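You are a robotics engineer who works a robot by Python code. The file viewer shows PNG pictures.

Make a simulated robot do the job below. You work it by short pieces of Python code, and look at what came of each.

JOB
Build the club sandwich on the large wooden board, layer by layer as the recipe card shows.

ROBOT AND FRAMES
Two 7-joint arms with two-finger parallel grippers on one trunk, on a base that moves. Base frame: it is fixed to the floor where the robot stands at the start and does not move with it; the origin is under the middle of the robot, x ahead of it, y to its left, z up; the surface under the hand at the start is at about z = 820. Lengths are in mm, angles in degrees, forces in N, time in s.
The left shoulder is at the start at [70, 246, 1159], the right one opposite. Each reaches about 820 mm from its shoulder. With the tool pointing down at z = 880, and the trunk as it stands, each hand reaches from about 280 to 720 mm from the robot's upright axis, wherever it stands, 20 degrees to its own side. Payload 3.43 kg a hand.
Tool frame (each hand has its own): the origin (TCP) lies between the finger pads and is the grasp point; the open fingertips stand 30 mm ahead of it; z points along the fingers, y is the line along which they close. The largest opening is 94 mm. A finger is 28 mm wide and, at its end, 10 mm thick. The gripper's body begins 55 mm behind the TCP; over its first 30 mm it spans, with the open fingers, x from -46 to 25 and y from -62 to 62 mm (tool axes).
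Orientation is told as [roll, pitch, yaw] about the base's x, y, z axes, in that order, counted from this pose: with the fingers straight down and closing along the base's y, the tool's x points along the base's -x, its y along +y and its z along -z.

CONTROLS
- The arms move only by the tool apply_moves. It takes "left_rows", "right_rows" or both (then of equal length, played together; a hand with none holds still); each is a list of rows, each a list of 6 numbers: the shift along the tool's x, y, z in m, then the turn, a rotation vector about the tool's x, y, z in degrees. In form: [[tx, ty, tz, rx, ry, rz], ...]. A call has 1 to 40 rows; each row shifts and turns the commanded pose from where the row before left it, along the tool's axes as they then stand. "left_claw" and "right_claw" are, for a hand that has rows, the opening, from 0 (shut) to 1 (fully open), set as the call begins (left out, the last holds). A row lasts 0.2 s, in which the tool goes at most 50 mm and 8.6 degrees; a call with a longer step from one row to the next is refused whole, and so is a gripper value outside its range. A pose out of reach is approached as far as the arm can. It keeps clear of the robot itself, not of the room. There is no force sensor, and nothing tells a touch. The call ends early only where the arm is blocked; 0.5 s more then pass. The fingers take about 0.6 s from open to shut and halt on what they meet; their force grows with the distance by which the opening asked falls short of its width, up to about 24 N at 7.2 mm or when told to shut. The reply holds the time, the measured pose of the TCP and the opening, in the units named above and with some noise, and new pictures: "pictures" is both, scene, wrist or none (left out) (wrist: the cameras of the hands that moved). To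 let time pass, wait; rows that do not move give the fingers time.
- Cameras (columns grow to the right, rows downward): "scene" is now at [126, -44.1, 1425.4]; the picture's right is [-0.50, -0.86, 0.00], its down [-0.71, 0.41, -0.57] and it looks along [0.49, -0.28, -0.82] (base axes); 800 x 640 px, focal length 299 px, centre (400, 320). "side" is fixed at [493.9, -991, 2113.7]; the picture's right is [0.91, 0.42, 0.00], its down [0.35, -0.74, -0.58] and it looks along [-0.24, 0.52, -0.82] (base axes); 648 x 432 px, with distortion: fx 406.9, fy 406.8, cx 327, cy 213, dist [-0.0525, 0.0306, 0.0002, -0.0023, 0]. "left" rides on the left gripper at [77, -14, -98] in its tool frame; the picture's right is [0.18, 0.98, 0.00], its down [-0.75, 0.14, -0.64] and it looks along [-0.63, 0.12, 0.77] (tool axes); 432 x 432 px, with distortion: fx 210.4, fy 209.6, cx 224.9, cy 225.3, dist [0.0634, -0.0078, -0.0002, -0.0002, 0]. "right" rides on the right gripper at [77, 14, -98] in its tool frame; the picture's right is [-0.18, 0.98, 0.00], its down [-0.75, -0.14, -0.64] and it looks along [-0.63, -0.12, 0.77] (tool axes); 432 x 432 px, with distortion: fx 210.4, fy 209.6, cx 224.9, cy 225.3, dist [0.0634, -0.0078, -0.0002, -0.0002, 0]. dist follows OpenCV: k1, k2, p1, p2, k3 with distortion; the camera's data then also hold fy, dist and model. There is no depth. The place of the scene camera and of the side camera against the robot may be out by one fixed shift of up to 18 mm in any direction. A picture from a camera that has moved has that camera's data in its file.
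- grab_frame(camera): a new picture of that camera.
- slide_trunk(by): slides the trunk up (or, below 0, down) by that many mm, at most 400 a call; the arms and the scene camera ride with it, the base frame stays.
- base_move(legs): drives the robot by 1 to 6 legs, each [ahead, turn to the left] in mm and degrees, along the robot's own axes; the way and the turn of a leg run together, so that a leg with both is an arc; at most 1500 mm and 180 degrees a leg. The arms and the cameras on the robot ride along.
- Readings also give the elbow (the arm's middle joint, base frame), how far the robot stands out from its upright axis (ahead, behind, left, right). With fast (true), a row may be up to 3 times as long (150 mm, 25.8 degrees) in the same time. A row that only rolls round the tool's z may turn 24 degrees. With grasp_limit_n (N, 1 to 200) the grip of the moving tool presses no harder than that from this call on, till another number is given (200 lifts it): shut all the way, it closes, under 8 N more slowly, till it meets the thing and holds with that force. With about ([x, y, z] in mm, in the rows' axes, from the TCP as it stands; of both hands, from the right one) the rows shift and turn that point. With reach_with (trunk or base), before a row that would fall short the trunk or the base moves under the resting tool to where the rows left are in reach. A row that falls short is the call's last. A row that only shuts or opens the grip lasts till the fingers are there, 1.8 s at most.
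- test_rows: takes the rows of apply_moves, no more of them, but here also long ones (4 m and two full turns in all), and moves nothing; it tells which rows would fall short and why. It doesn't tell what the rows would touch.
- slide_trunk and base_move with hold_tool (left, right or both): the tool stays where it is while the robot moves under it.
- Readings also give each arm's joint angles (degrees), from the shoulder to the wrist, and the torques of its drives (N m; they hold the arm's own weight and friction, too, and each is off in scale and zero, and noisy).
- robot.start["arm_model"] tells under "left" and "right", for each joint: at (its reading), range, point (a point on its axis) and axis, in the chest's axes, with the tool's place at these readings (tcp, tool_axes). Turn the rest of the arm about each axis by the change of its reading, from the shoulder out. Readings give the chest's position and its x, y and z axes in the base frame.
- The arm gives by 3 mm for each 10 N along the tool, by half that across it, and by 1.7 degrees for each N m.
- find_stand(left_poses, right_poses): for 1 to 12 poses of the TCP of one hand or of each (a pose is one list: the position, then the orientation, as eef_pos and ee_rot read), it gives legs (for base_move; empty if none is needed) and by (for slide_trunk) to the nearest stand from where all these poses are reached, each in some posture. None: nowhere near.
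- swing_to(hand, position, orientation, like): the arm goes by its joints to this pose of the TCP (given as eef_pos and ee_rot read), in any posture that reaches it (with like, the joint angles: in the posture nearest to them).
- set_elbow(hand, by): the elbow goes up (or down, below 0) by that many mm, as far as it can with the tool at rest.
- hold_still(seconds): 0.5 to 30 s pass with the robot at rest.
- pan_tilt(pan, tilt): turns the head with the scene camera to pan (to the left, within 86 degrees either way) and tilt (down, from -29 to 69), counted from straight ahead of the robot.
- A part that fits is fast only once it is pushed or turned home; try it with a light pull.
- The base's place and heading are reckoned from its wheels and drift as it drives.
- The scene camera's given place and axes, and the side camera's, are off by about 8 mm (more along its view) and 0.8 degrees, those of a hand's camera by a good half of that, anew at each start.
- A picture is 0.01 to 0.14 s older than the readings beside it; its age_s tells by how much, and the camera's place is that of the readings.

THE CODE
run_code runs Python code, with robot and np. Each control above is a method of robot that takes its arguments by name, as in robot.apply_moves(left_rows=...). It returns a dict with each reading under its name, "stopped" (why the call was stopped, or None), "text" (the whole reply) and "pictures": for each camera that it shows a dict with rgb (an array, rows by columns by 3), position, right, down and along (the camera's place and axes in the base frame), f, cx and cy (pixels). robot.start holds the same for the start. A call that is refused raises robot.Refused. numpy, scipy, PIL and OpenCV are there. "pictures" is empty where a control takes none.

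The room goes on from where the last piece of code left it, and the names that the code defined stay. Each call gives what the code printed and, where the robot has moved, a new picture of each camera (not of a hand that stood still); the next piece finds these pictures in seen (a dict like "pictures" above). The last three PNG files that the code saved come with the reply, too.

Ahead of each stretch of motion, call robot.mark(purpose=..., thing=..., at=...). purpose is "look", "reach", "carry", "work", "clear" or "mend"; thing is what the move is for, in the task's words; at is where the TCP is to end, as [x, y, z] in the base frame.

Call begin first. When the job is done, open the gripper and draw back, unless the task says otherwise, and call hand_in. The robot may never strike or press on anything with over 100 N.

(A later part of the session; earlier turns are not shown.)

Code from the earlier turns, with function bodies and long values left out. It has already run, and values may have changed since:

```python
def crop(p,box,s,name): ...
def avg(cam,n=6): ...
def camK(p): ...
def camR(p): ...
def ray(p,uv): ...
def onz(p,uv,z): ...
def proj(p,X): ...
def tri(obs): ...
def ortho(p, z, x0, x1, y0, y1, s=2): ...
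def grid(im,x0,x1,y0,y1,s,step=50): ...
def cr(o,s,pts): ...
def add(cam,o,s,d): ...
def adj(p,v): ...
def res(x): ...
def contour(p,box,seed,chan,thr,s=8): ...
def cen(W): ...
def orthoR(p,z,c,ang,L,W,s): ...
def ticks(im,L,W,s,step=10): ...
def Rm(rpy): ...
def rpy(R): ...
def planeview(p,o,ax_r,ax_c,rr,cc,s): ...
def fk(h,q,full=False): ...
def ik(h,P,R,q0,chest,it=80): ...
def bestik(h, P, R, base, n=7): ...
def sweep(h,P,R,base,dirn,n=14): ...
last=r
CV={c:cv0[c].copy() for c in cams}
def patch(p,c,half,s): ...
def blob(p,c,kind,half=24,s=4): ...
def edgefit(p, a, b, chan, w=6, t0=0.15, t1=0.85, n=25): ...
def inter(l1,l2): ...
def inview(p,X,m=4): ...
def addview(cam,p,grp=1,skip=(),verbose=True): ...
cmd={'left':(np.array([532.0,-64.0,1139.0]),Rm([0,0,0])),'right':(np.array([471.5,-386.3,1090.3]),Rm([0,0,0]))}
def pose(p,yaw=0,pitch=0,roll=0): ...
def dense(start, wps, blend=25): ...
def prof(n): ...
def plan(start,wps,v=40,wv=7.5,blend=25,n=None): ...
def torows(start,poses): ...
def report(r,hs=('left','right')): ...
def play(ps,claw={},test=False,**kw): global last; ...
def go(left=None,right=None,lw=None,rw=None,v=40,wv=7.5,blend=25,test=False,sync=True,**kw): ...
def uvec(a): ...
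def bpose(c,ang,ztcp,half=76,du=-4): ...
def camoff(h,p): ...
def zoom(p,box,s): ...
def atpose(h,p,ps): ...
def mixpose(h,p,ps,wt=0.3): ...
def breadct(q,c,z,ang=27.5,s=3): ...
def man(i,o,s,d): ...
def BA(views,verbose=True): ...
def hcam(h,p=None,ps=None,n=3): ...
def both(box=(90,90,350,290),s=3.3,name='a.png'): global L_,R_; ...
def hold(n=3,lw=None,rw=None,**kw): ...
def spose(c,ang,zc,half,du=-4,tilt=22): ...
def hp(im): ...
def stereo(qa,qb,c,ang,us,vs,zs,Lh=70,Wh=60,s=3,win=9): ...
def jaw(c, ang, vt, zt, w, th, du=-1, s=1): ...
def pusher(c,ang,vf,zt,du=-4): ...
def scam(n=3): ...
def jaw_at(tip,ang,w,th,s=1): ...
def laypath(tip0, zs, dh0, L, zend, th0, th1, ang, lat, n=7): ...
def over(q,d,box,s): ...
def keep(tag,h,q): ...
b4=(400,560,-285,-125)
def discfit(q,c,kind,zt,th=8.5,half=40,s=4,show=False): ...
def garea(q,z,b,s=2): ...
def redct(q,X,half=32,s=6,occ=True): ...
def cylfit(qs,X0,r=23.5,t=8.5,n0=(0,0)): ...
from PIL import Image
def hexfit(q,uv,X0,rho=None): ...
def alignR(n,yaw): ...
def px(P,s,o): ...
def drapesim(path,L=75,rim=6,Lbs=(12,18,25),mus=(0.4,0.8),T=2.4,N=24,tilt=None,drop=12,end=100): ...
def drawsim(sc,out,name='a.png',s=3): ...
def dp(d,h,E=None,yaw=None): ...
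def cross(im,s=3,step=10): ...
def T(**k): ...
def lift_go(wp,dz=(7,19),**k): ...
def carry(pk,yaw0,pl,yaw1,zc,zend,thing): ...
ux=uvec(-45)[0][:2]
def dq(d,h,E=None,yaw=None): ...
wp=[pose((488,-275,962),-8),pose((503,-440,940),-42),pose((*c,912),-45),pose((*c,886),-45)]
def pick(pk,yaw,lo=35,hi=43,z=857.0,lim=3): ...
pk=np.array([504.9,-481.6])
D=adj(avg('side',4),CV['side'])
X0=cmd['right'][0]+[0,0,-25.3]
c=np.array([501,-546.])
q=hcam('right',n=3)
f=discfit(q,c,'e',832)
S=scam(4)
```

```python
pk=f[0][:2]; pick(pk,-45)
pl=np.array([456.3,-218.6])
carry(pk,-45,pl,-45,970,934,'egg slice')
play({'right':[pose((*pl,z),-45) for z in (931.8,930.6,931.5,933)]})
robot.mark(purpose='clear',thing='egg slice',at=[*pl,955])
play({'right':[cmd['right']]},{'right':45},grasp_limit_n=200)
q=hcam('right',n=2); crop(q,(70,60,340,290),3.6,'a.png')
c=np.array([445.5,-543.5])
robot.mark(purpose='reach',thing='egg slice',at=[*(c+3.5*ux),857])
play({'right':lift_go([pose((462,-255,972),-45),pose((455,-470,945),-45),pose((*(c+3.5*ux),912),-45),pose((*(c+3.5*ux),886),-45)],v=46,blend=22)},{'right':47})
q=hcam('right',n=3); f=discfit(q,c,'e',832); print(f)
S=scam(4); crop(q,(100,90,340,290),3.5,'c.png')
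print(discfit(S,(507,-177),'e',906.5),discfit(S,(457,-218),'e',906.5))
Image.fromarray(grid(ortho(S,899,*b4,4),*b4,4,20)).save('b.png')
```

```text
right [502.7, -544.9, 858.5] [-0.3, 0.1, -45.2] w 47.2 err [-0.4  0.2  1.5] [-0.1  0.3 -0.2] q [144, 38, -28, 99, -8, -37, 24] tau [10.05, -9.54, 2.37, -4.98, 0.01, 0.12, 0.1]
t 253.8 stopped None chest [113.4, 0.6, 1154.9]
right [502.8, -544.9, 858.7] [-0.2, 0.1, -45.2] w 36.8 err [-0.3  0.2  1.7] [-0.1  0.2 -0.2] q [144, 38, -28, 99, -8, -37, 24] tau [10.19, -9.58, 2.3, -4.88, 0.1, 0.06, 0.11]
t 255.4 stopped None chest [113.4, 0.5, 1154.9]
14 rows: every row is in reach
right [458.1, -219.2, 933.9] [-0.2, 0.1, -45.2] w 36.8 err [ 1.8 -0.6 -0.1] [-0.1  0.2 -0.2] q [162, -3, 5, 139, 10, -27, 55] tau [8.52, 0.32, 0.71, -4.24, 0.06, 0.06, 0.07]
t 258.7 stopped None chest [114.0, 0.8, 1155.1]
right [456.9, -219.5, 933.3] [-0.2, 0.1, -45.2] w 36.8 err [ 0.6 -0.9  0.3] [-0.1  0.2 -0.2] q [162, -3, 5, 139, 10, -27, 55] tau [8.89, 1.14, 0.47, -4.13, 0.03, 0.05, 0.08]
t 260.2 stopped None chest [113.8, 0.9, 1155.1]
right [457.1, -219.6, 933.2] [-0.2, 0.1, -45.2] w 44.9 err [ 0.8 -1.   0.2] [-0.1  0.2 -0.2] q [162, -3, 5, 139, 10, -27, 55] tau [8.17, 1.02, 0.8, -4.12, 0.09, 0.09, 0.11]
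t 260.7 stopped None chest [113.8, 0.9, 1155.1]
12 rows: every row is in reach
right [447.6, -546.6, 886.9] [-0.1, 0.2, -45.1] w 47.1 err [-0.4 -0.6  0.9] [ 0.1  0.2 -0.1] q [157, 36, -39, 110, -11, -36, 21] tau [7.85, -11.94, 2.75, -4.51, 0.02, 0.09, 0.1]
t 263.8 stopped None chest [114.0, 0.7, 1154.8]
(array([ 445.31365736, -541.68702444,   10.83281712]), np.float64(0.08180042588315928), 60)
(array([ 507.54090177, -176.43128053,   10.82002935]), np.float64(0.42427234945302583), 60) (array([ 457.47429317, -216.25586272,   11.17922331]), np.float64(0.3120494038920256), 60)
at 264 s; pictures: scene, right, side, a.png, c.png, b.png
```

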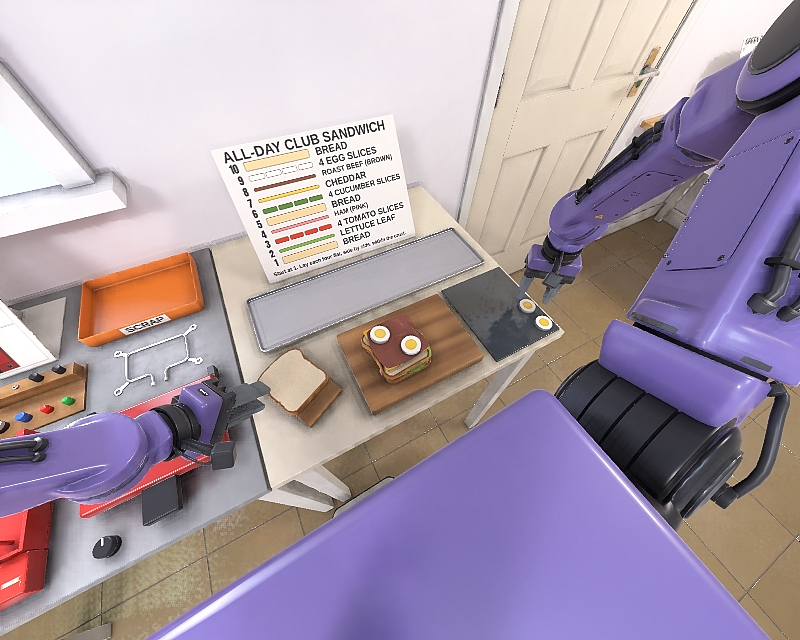

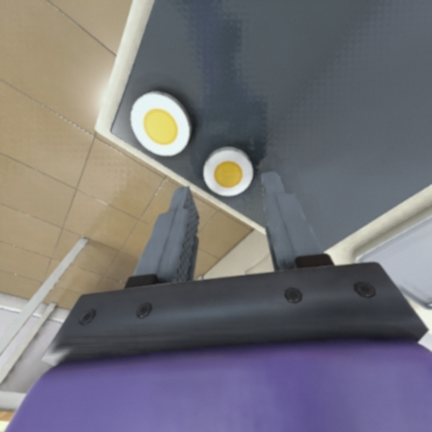

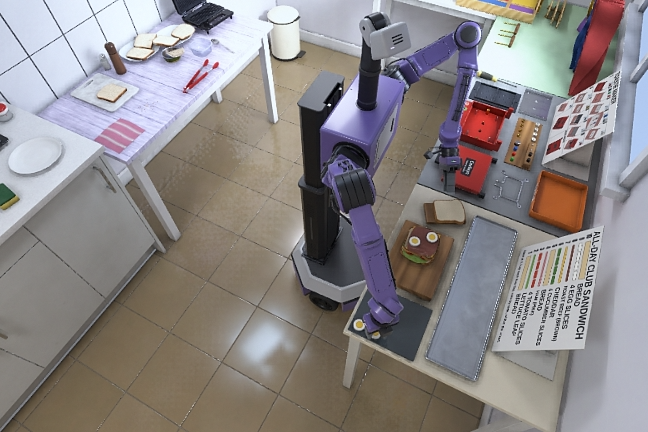

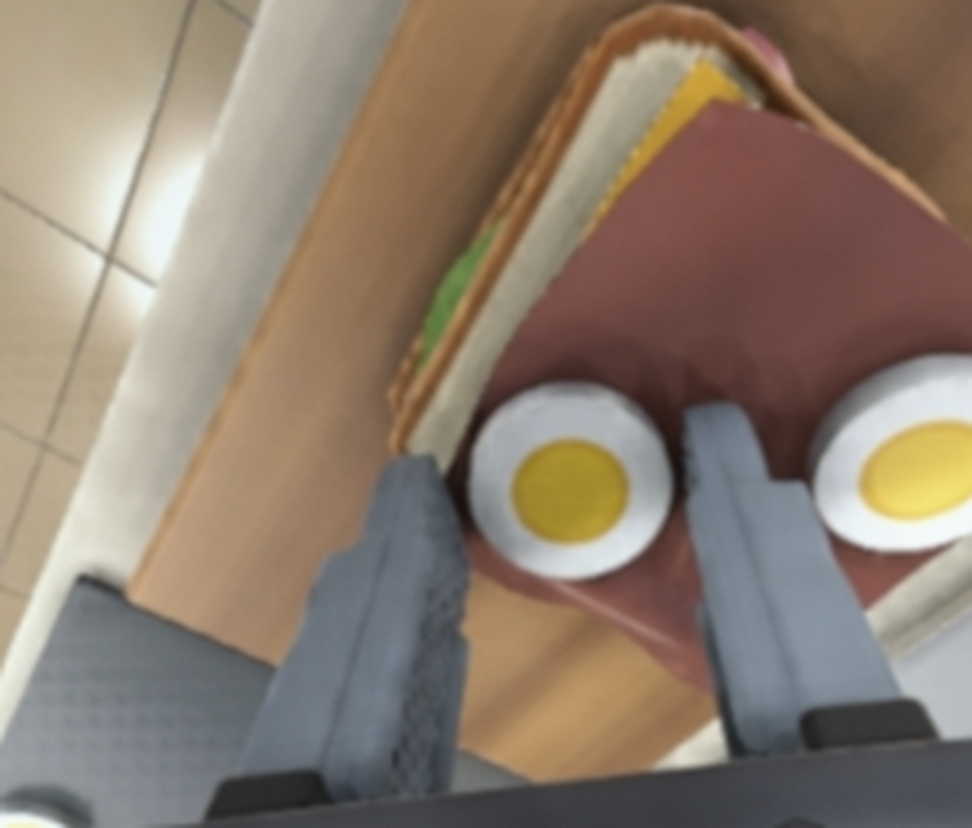

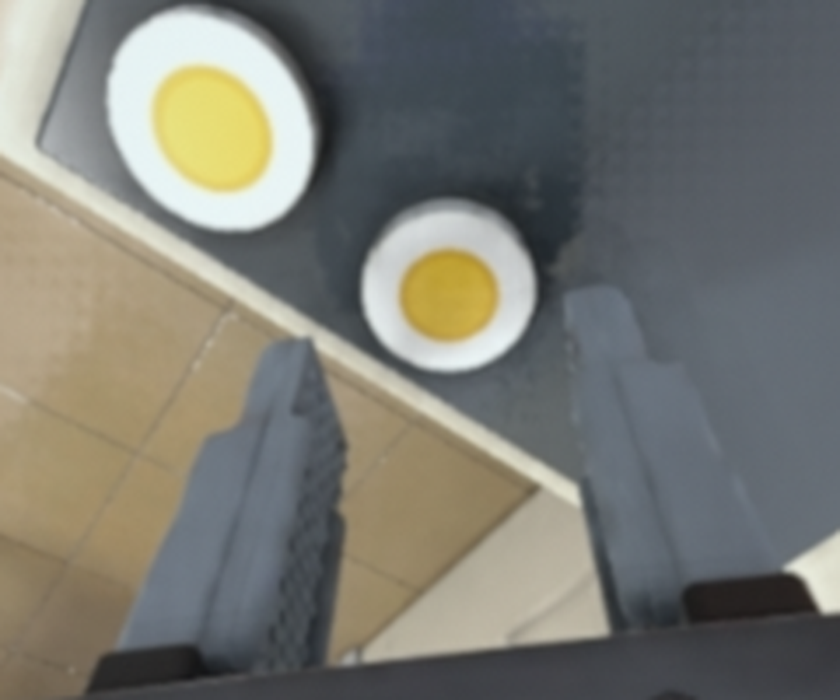

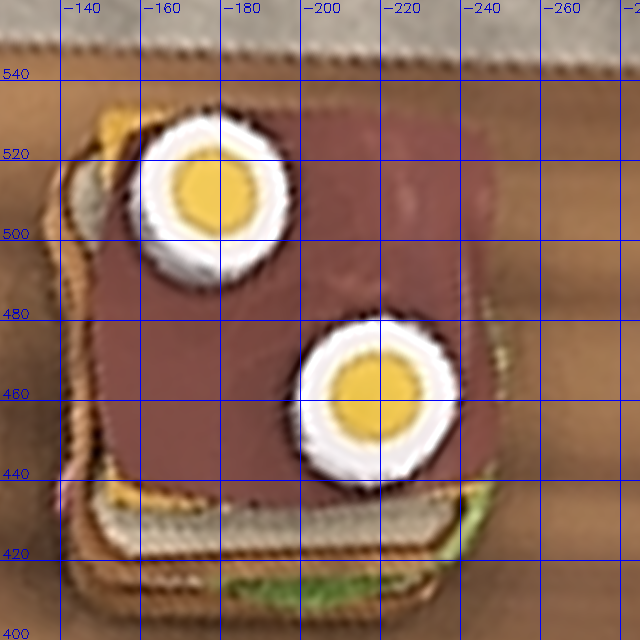

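```python
pk=f[0][:2]+3.5*ux; pick(pk,-45)
pl=np.array([506.3,-218.3])+3.5*ux
carry(pk,-45,pl,-45,970,934,'egg slice')
play({'right':[pose((*pl,z),-45) for z in (931.8,930.6,931.5,933)]})
robot.mark(purpose='clear',thing='egg slice',at=[*pl,955])
play({'right':[cmd['right']]},{'right':44},grasp_limit_n=200)
q=hcam('right',n=2); crop(q,(70,40,340,270),3.6,'a.png')
c=np.array([389.3,-541.])
robot.mark(purpose='reach',thing='egg slice',at=[*(c-3.5*ux),857])
play({'right':lift_go([pose((503,-260,972),-45),pose((420,-480,945),-45),pose((*(c-3.5*ux),912),-45),pose((*(c-3.5*ux),886),-45)],v=46,blend=22)},{'right':47})
q=hcam('right',n=3); f=discfit(q,c,'e',832); print(f)
S=scam(4); crop(q,(100,90,340,290),3.5,'c.png')
print([discfit(S,c_,'e',906.5)[0] for c_ in ((507,-177),(457,-217),(507,-218))])
Image.fromarray(grid(ortho(S,899,*b4,4),*b4,4,20)).save('b.png')
```

```text
right [448.2, -544.3, 858.5] [-0.4, 0.1, -45.3] w 47.1 err [ 0.4 -0.1  1.5] [-0.2  0.4 -0.3] q [152, 38, -37, 109, -12, -31, 20] tau [8.64, -11.55, 2.19, -4.2, 0.02, 0.14, 0.07]
t 264.7 stopped None chest [113.8, 0.9, 1154.8]
right [448.3, -544.6, 858.5] [-0.4, 0.1, -45.3] w 36.9 err [ 0.5 -0.4  1.5] [-0.2  0.4 -0.3] q [152, 38, -37, 109, -12, -31, 20] tau [8.3, -11.04, 2.18, -4.45, 0.07, 0.06, 0.11]
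t 266.2 stopped None chest [113.8, 0.8, 1154.8]
14 rows: every row is in reach
right [509.7, -220.3, 935.0] [-0.3, 0.1, -45.0] w 37.2 err [0.9 0.5 1. ] [-0.1  0.3  0. ] q [156, -5, 3, 128, 16, -33, 51] tau [9.72, 0.78, 0.31, -5.04, 0.05, 0.1, 0.06]
t 269.4 stopped None chest [113.9, 1.0, 1155.0]
right [510.9, -221.3, 934.2] [-0.3, 0.1, -45.0] w 37.2 err [ 2.1 -0.5  1.2] [-0.1  0.3  0. ] q [156, -5, 3, 128, 16, -33, 51] tau [10.89, 1.16, 0.37, -4.3, 0.12, 0.02, 0.11]
t 270.8 stopped None chest [113.8, 0.9, 1155.0]
right [510.8, -221.4, 934.2] [-0.4, 0.1, -45.3] w 44.0 err [ 2.  -0.6  1.2] [-0.2  0.4 -0.3] q [156, -5, 3, 128, 16, -33, 51] tau [10.09, 0.46, 0.58, -4.72, 0.1, 0.11, 0.1]
t 271.5 stopped None chest [113.8, 0.9, 1155.0]
12 rows: every row is in reach
right [387.4, -537.6, 887.2] [-0.3, 0.3, -45.1] w 47.1 err [0.6 0.9 1.2] [ 0.   0.4 -0.1] q [160, 31, -49, 120, -2, -28, 4] tau [6.19, -11.42, 1.69, -3.89, 0.0, 0.11, 0.11]
t 275.0 stopped None chest [114.2, 0.9, 1154.7]
(array([ 389.96198931, -540.67063196,   10.87901304]), np.float64(0.08789666810716401), 60)
[array([ 507.60251482, -176.05801035,   10.74743984]), array([ 457.86603701, -215.92925502,   11.06415049]), array([ 510.23686713, -217.51782448,   11.17256912])]
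at 275 s; pictures: scene, right, side, a.png, c.png, b.png
```

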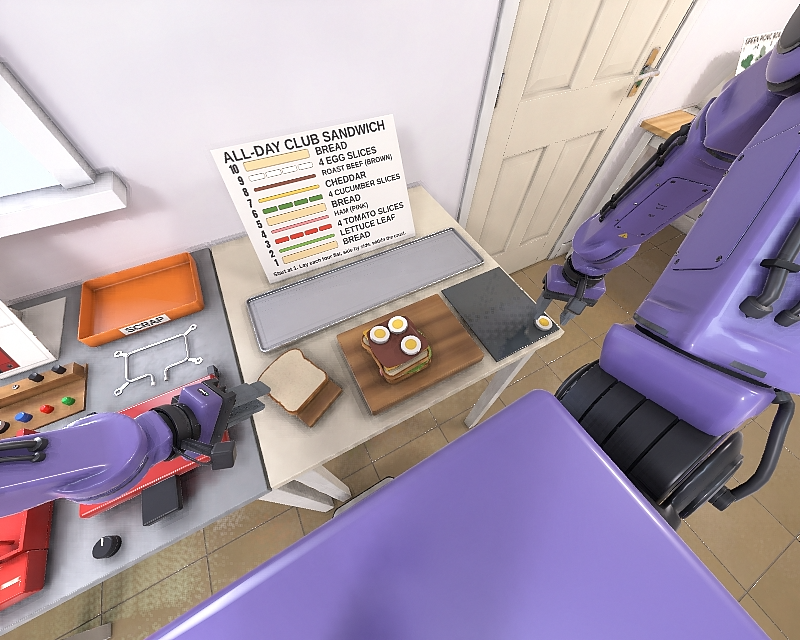

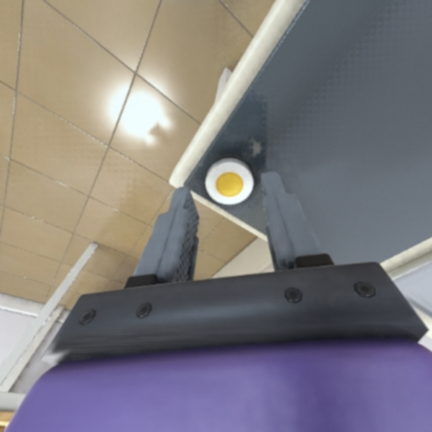

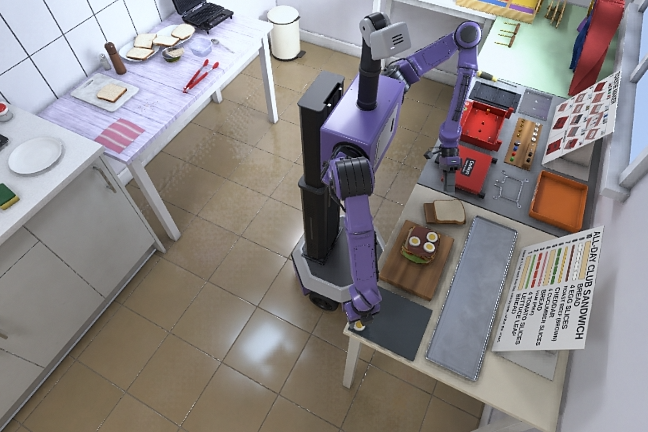

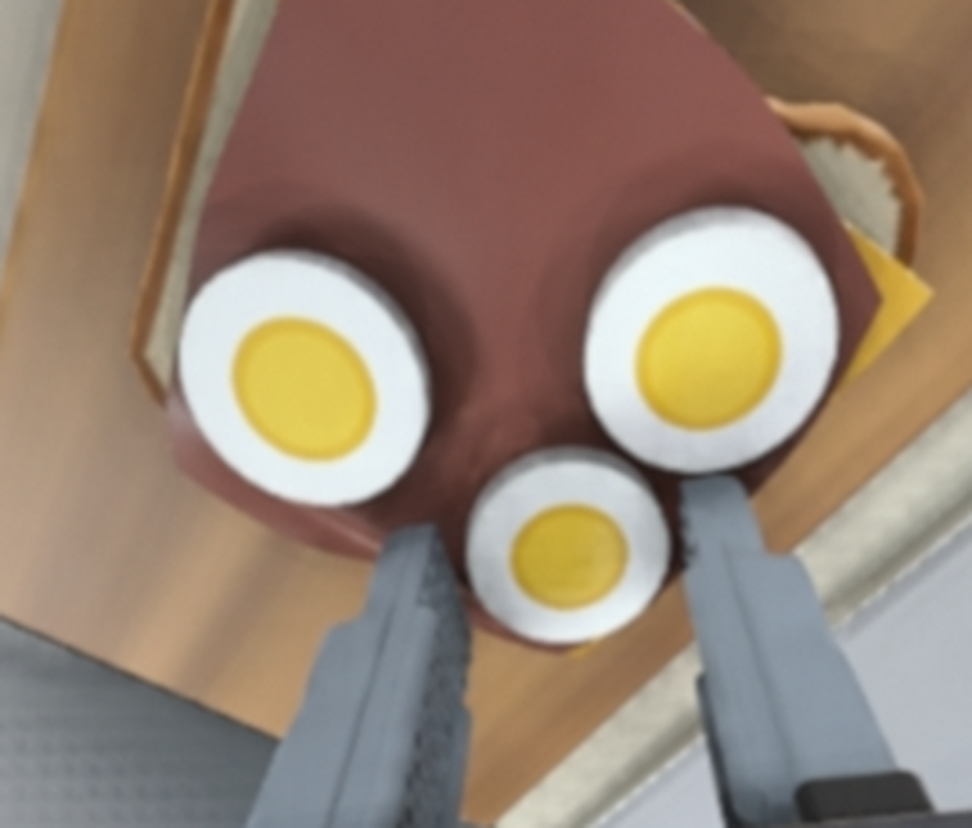

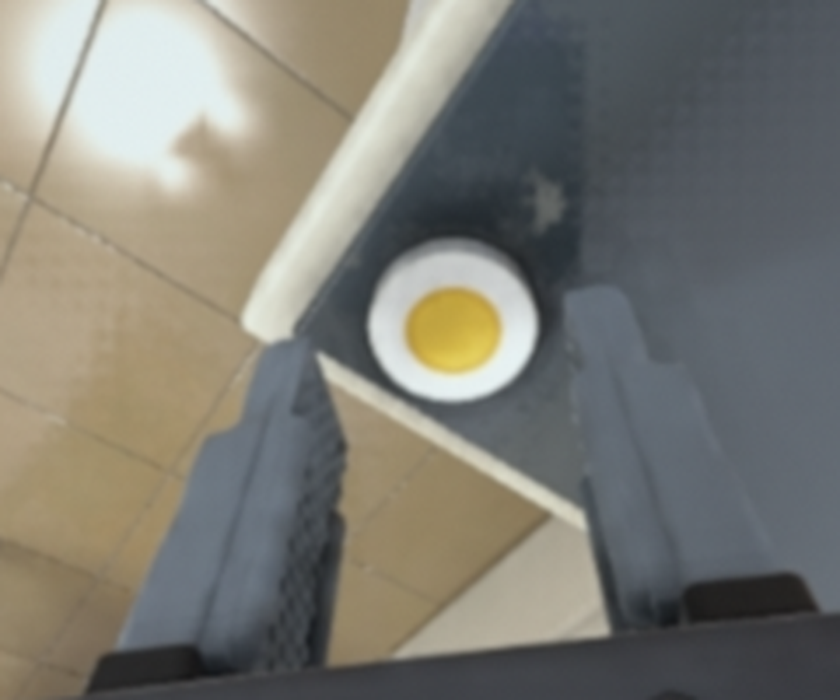

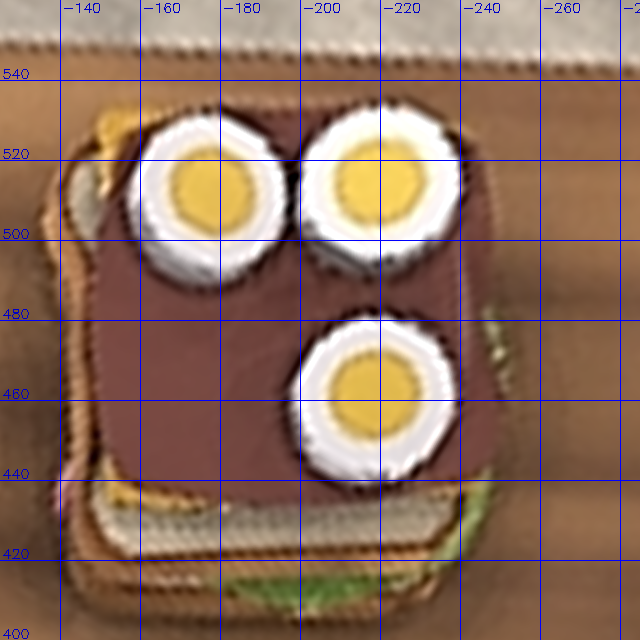

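```python
pk=f[0][:2]-3.5*ux; pick(pk,-45,z=856.5)
pl=np.array([455.5,-174.0])-3.5*ux
carry(pk,-45,pl,-45,970,932.3,'egg slice')
robot.mark(purpose='clear',thing='egg slice',at=[*pl,955])
play({'right':[cmd['right']]},{'right':44},grasp_limit_n=200)
q=hcam('right',n=2); crop(q,(70,60,340,290),3.6,'a.png')
S=scam(5); D=adj(avg('side',6),CV['side']); Lq=hcam('left',n=4)
c3=np.array([534,9.])
Image.fromarray(np.hstack([cross(orthoR(p,846.5,c3,28,95,80,3)) for p in (S,Lq,D)])).save('b.png')
Image.fromarray(np.hstack([cross(orthoR(p,833.5,c3,28,95,80,3)) for p in (S,Lq,D)])).save('c.png')
```

```text
right [387.0, -540.1, 857.6] [-0.3, 0.2, -45.1] w 47.1 err [-0.5 -1.9  1.1] [-0.1  0.4 -0.1] q [155, 35, -47, 118, -3, -24, 4] tau [7.06, -11.25, 1.47, -3.47, 0.02, 0.09, 0.06]
t 275.9 stopped None chest [113.6, 0.9, 1154.7]
right [386.6, -538.5, 856.4] [-0.3, 0.2, -45.1] w 37.0 err [-0.9 -0.3 -0.1] [-0.1  0.4 -0.1] q [155, 35, -47, 118, -3, -24, 4] tau [6.82, -10.75, 1.32, -3.83, 0.02, 0.04, 0.07]
t 277.4 stopped None chest [113.7, 0.8, 1154.7]
15 rows: every row is in reach
right [453.8, -170.7, 933.5] [-0.3, 0.1, -45.1] w 37.0 err [0.8 0.8 1.2] [-0.1  0.3 -0.1] q [162, -7, 14, 138, 12, -28, 63] tau [8.33, 1.77, 0.8, -3.87, 0.08, 0.1, 0.07]
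t 280.9 stopped None chest [115.7, 2.5, 1154.9]
right [454.4, -173.4, 933.7] [-0.3, 0.2, -45.1] w 43.8 err [ 1.4 -1.9  1.4] [-0.1  0.4 -0.1] q [162, -7, 14, 138, 12, -27, 63] tau [8.12, 1.72, 0.96, -4.18, 0.05, 0.06, 0.09]
t 281.6 stopped None chest [112.8, 1.3, 1154.3]
at 282 s; pictures: scene, right, side, a.png, b.png, c.png
```

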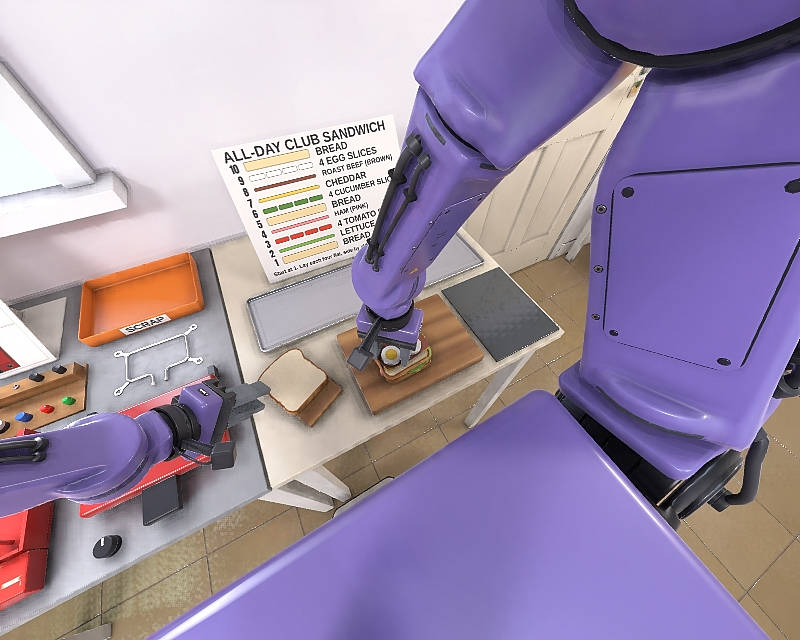

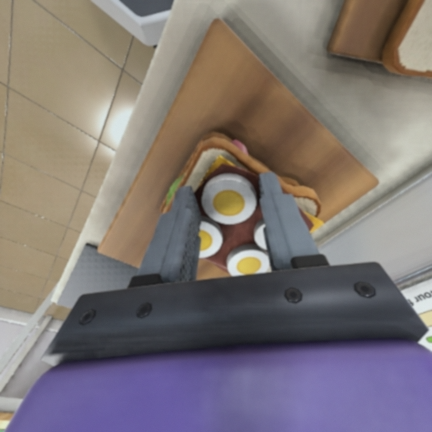

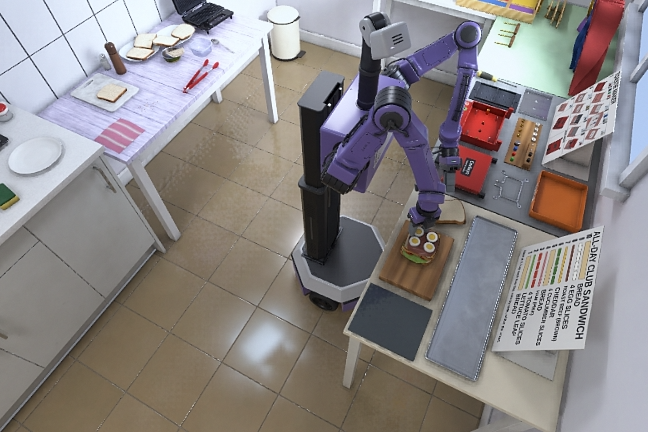

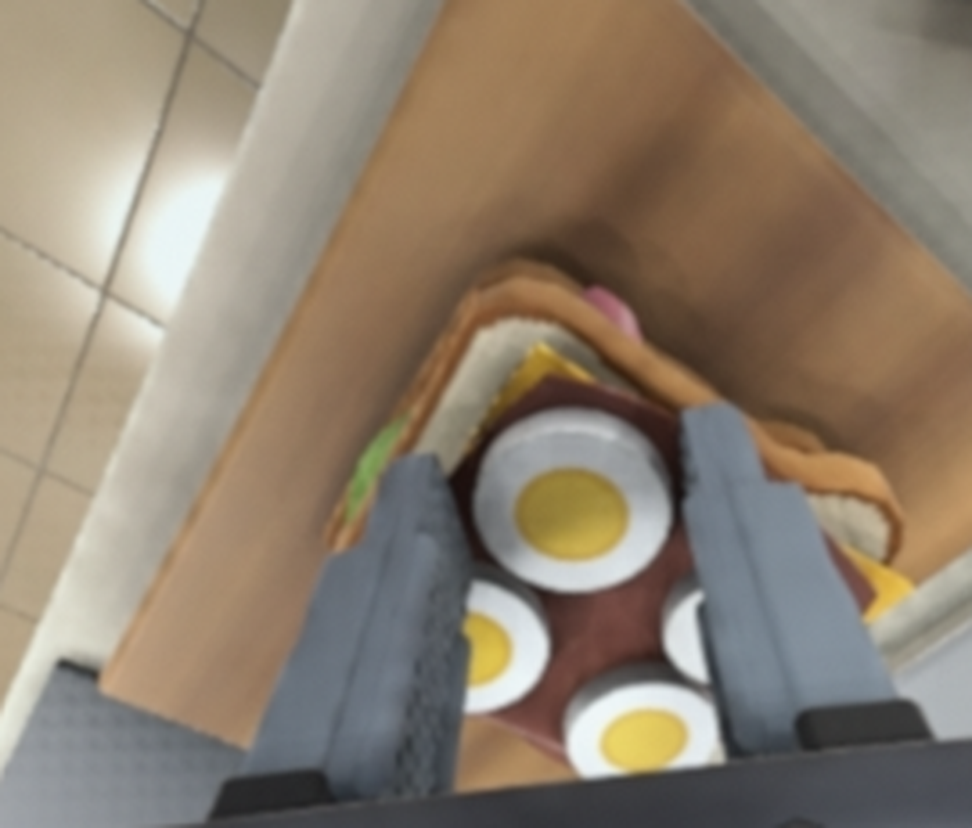

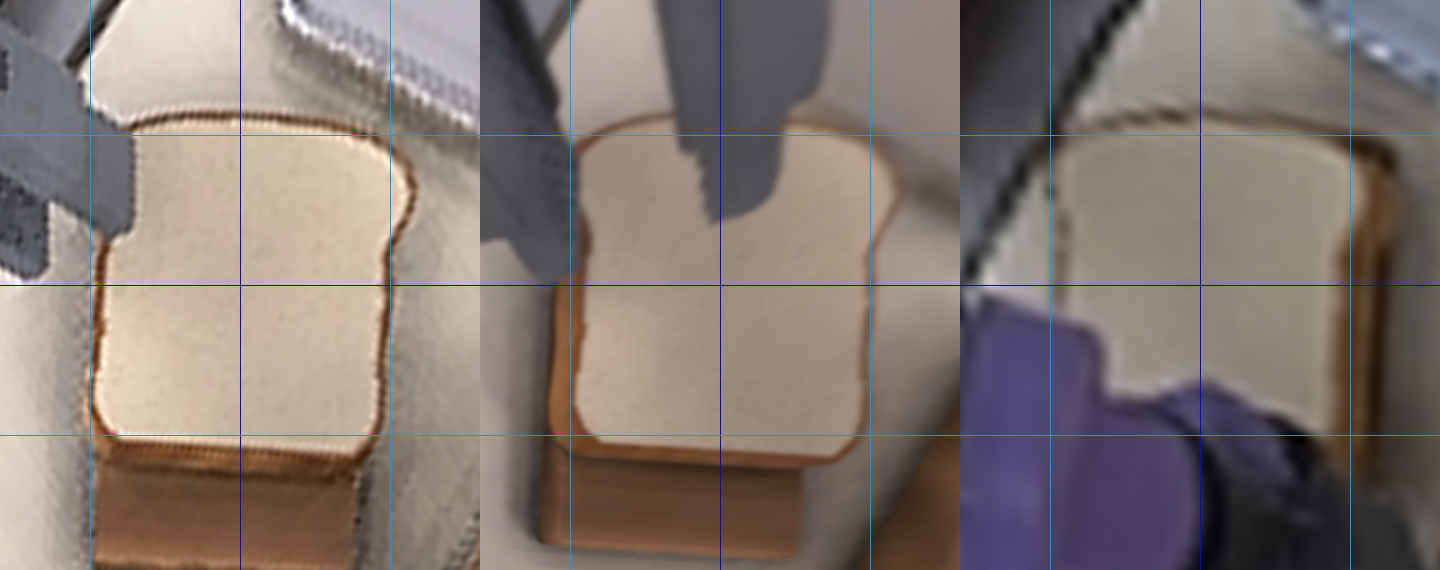

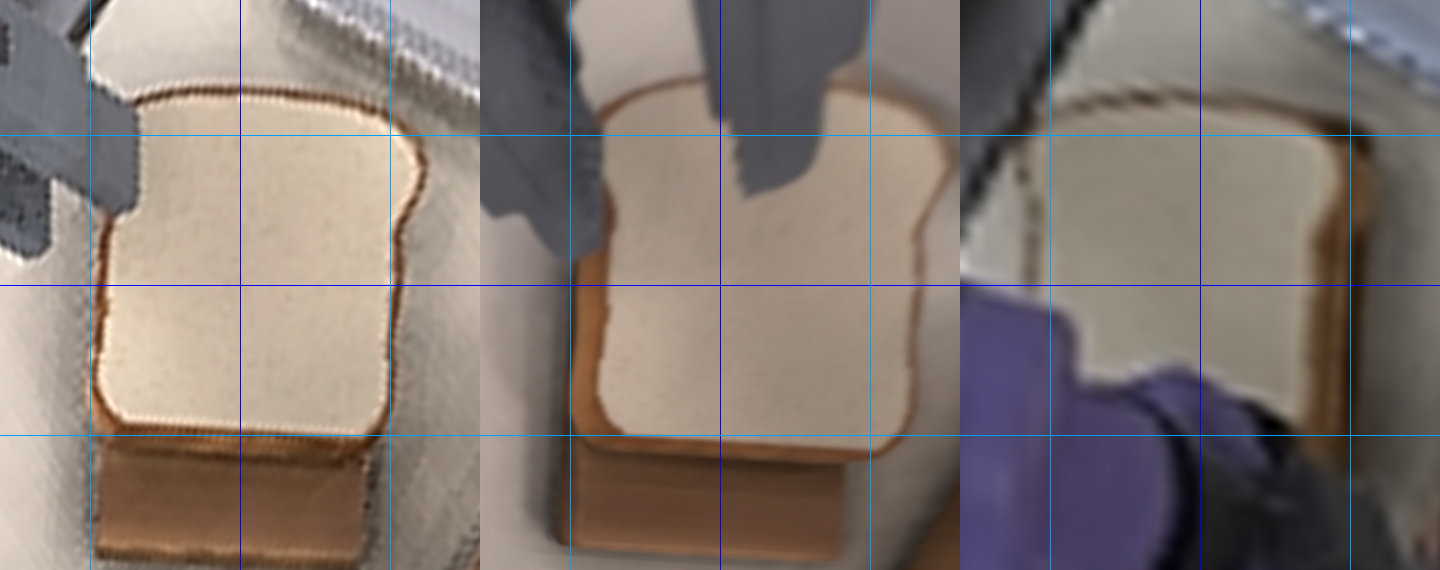

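```python
BC=np.array([536,8.4]); BA_=25.5
def pusher2(vf,zt,du=0,tilt=8):
    u,v=uvec(BA_); R=Rm([tilt,0,BA_]); return (np.r_[BC,zt]+du*u+(vf-10.5)*v-R@np.array([0,0,30.]),R)
j00=jaw(BC,BA_,59,852,56,40,du=0); j0=jaw(BC,BA_,54,832.0,56,32.5,du=0)
p,R=cmd['right']; pre=[(p+[0,0,7],R),(p+[0,0,20],R)]
robot.mark(purpose='clear',thing='egg slice',at=list(pre[-1][0]))
pR=plan(pre[-1],[pose((480,-145,972),-32),pose((560,-75,945),18),pusher2(-60,872),pusher2(-56,838.7)],v=30,wv=8,blend=14)
pL=plan(cmd['left'],[j00,j0],v=24,wv=6,blend=10,n=len(pR))
assert 'every row' in play({'right':pre+pR,'left':[cmd['left']]*2+pL},test=True)
play({'right':pre})
robot.mark(purpose='reach',thing='bread',at=j0[0].round().tolist())
play({'right':pR,'left':pL},{'left':56,'right':0},grasp_limit_n=200)
both((40,20,400,290),2.4)
S=scam(4); crop(S,(200,300,450,450),5,'c.png')
print([discfit(S,c_,'e',906.5)[0] for c_ in ((507,-177),(457,-217),(507,-218),(456,-175))])
Image.fromarray(grid(ortho(S,899,*b4,4),*b4,4,20)).save('b.png')
```

```text
15 rows: every row is in reach
right [455.1, -172.7, 952.9] [-0.3, 0.2, -45.1] w 43.8 err [ 2.1 -1.2  0.6] [-0.1  0.4 -0.1] q [166, -6, 14, 138, 13, -32, 64] tau [7.59, 2.5, 0.89, -4.67, 0.1, -0.02, 0.15]
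t 282.6 stopped None chest [112.9, 1.4, 1154.3]
right [567.5, -57.8, 867.7] [8.0, 0.3, 25.3] w 0.0 err [ 1.1 -2.4 -0.7] [-0.1  0.3 -0.2] q [129, -2, 26, 102, -10, -38, 20] tau [14.63, 1.9, 3.84, -4.29, 0.07, 0.17, 0.16]
left [510.0, 65.7, 871.7] [-57.6, 0.1, 25.5] w 56.4 err [ 1.7 -0.7 -0. ] [-0.1  0.   0. ] q [103, 55, 40, 131, -31, 15, 9] tau [7.97, -1.06, 8.36, 2.35, -0.27, 0.08, 0.06]
t 285.7 stopped None chest [113.0, 1.3, 1154.3]
[array([ 507.544925  , -176.39865895,   10.94688803]), array([ 457.58374658, -216.20006855,   11.11920541]), array([ 510.04153053, -217.85299128,   11.19045371]), array([ 457.21318437, -173.43548725,   10.97336054])]
at 286 s; pictures: scene, right, left, side, a.png, c.png, b.png
```

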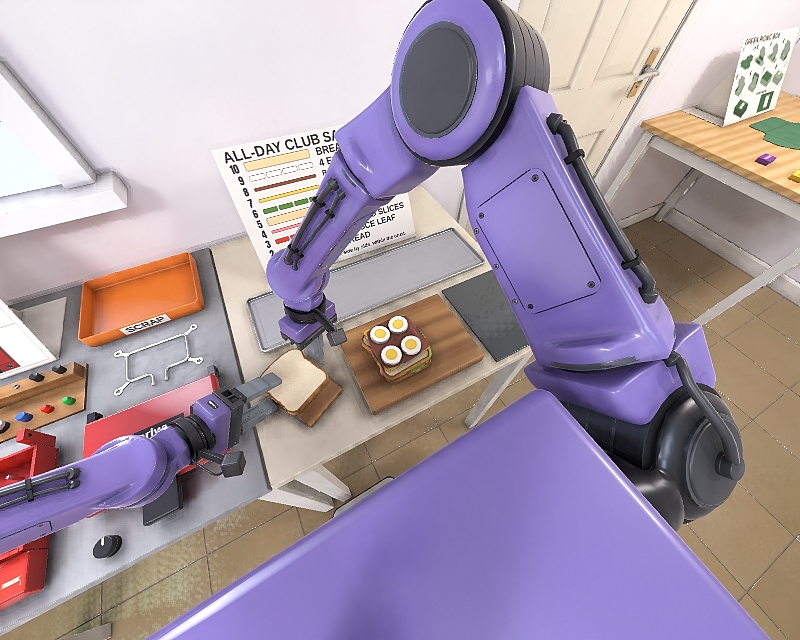

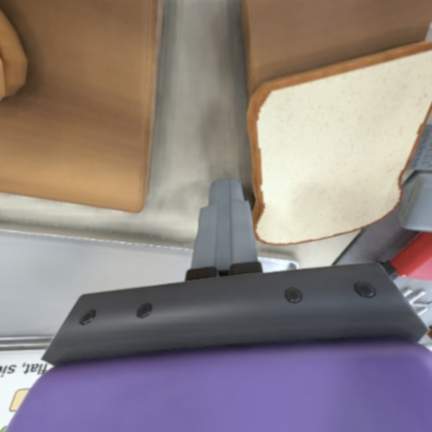

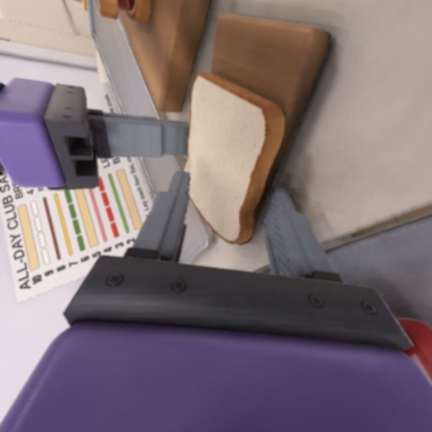

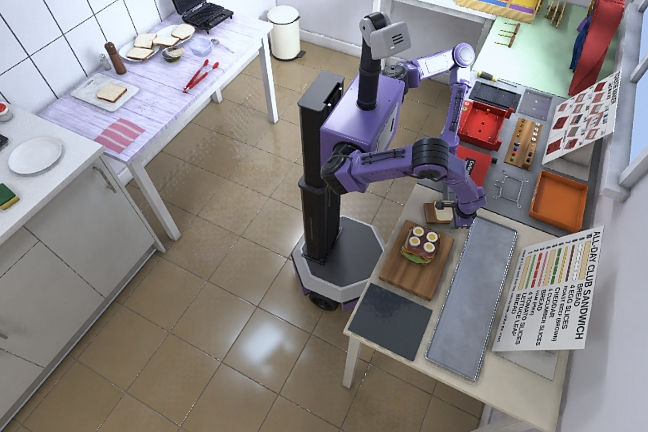

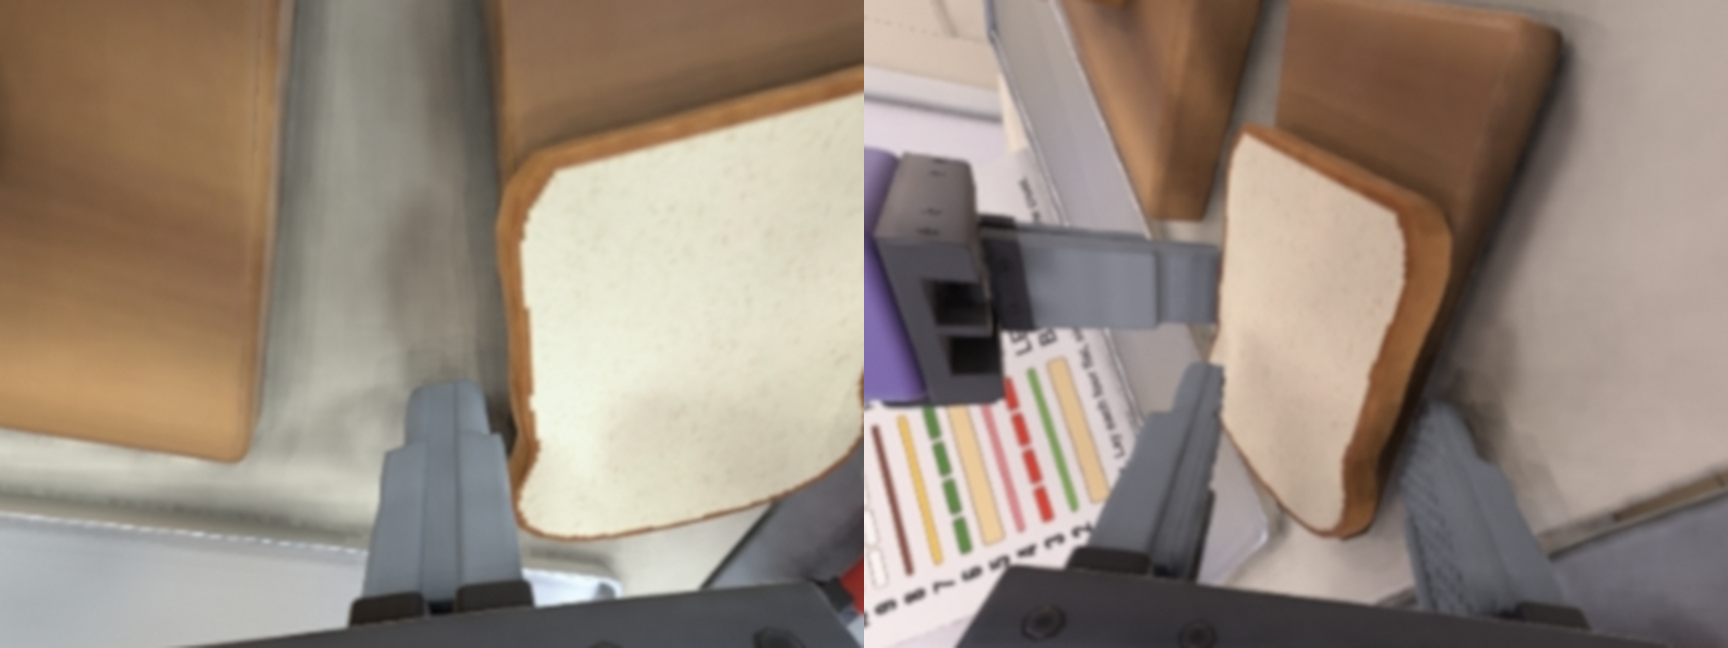

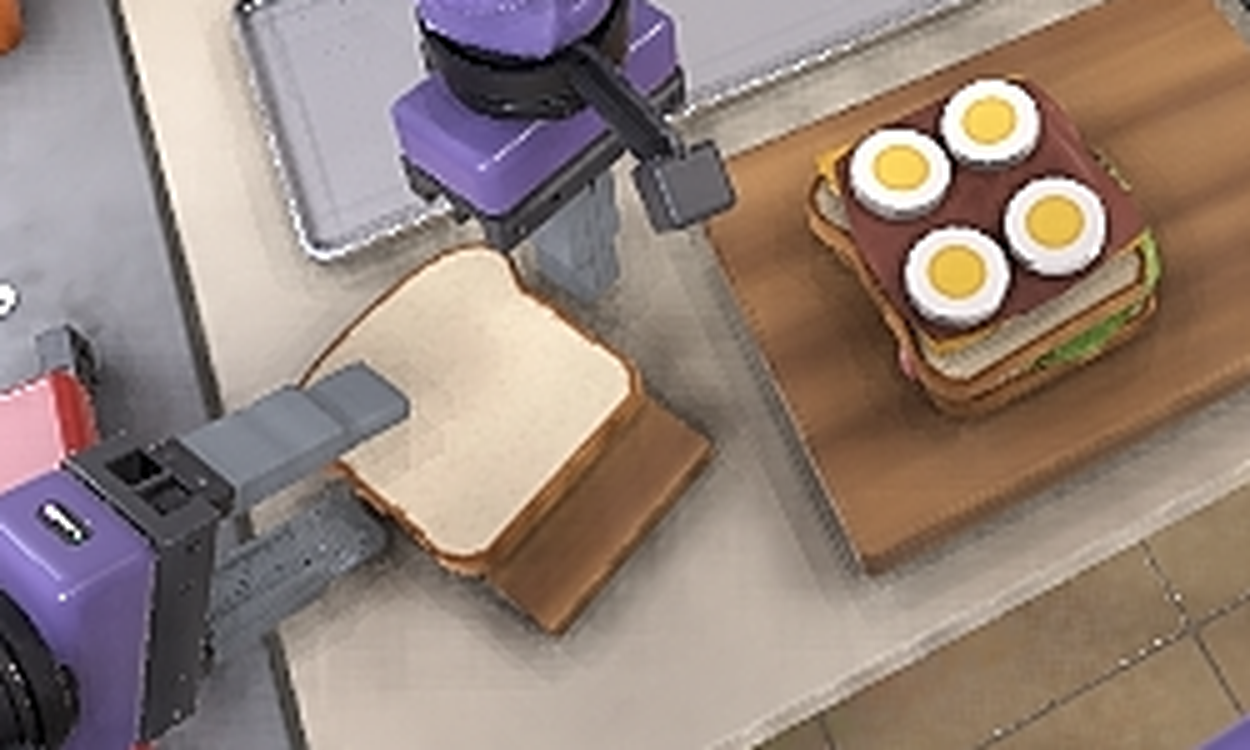

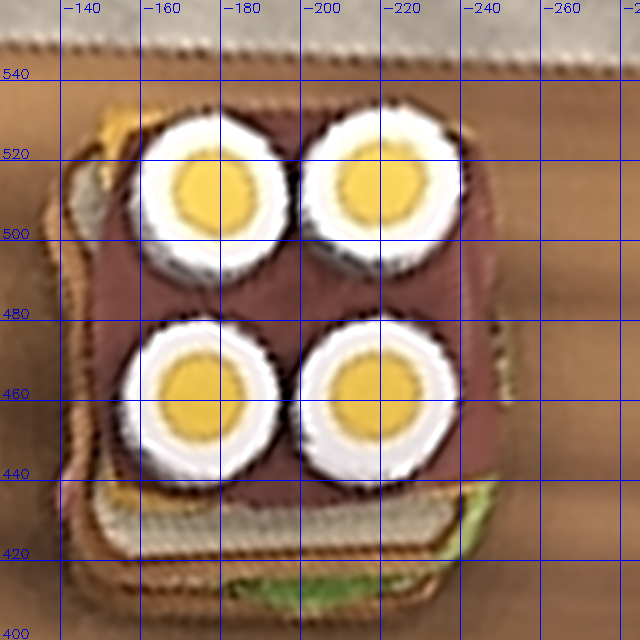

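```python
print({k:(v[0] if isinstance(v,(tuple,list)) else v) for k,v in cmd.items()})
print(last['text'][:1500])
ql=hcam('left',n=3); qr=hcam('right',n=3)
crop(ql,(0,0,432,432),2,'l.png'); crop(qr,(0,0,432,432),2,'r.png')
```

```text
{'left': array([508.3364959 ,  66.39774244, 871.73394873]), 'right': array([566.42645487, -55.3903892 , 868.40804206])}
t: 285.7
left_eef_pos: [510.0, 65.7, 871.7]
left_ee_rot: [-57.6, 0.1, 25.5]
left_grip_width: 56.4
left_joint angles: [102.6, 54.6, 39.6, 130.9, -30.9, 15.4, 9.0]
left_joint torques: [7.97, -1.06, 8.36, 2.35, -0.27, 0.08, 0.06]
left_elbow: [367.4, 472.2, 1173.9]
right_eef_pos: [567.5, -57.8, 867.7]
right_ee_rot: [8.0, 0.3, 25.3]
right_grip_width: 0.0
right_joint angles: [129.3, -1.9, 25.8, 101.9, -10.0, -38.1, 19.9]
right_joint torques: [14.63, 1.9, 3.84, -4.29, 0.07, 0.17, 0.16]
right_elbow: [424.4, -227.3, 1318.3]
left joints allow a turn about the tool's z of: [240.0, -290.0]
right joints allow a turn about the tool's z of: [90.0, -240.0]
trunk travel left (down, up): [-735.0, 105.0]
robot x, y, heading: [119.0, 2.1, -0.1]
stands out: [528.0, 272.0, 548.0, 309.0]
chest position: [113.0, 1.3, 1154.3]
chest axes: [[1.0, -0.0016, -0.0003], [0.0016, 1.0, 0.0001], [0.0003, -0.0001, 1.0]]
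head pan, tilt: [-30.1, 55.5]
at 286 s; pictures: l.png, r.png
```

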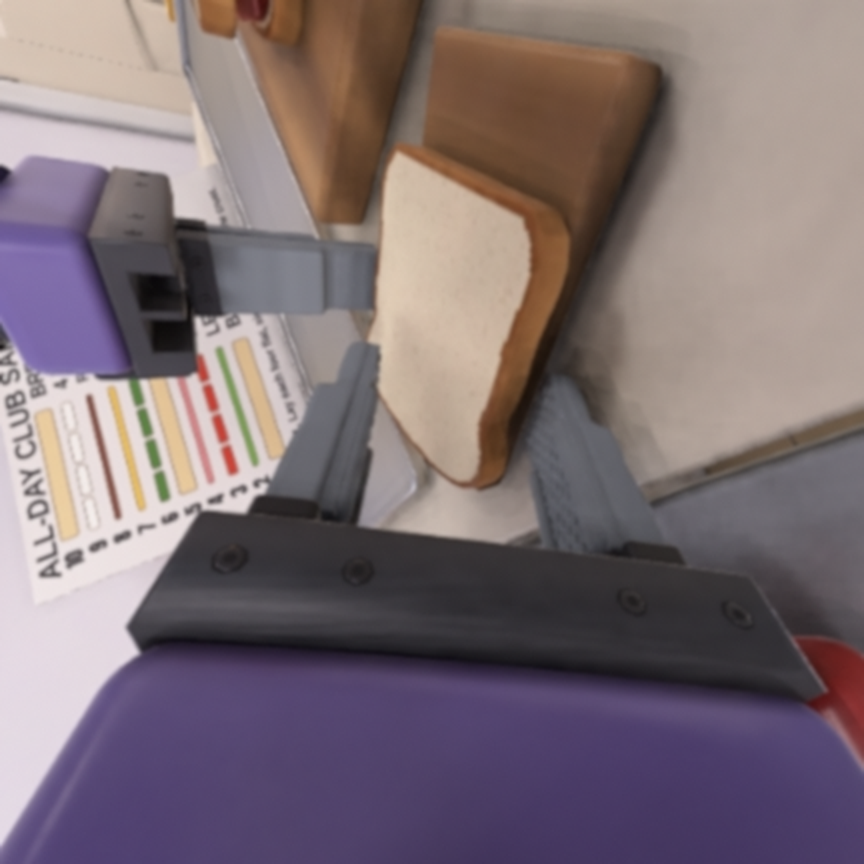

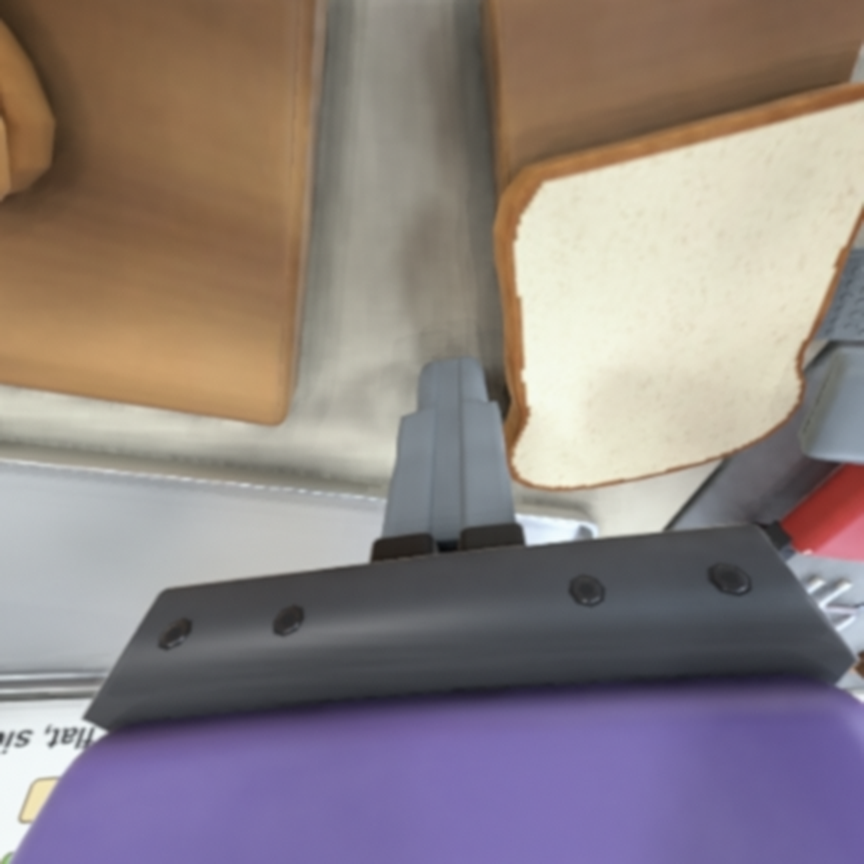

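```python
tg=pusher2(-38,838.7)
go(right=[tg],v=10,test=True)
robot.mark(purpose='work',thing='top bread slice: slide its edge onto the left lower finger',at=[float(x) for x in tg[0]])
go(right=[tg],v=10)
both((90,40,400,300),2.6)
```

```text
2 rows: every row is in reach
right [560.2, -40.5, 867.3] [7.9, 0.2, 25.3] w 0.0 err [ 1.5 -1.4 -1.1] [-0.2  0.1 -0.2] q [130, -4, 27, 102, -9, -37, 22] tau [13.93, 2.14, 4.26, -4.51, 0.2, 0.21, 0.13]
t 286.5 stopped None chest [112.8, 1.4, 1154.3]
at 287 s; pictures: scene, right, side, a.png
```

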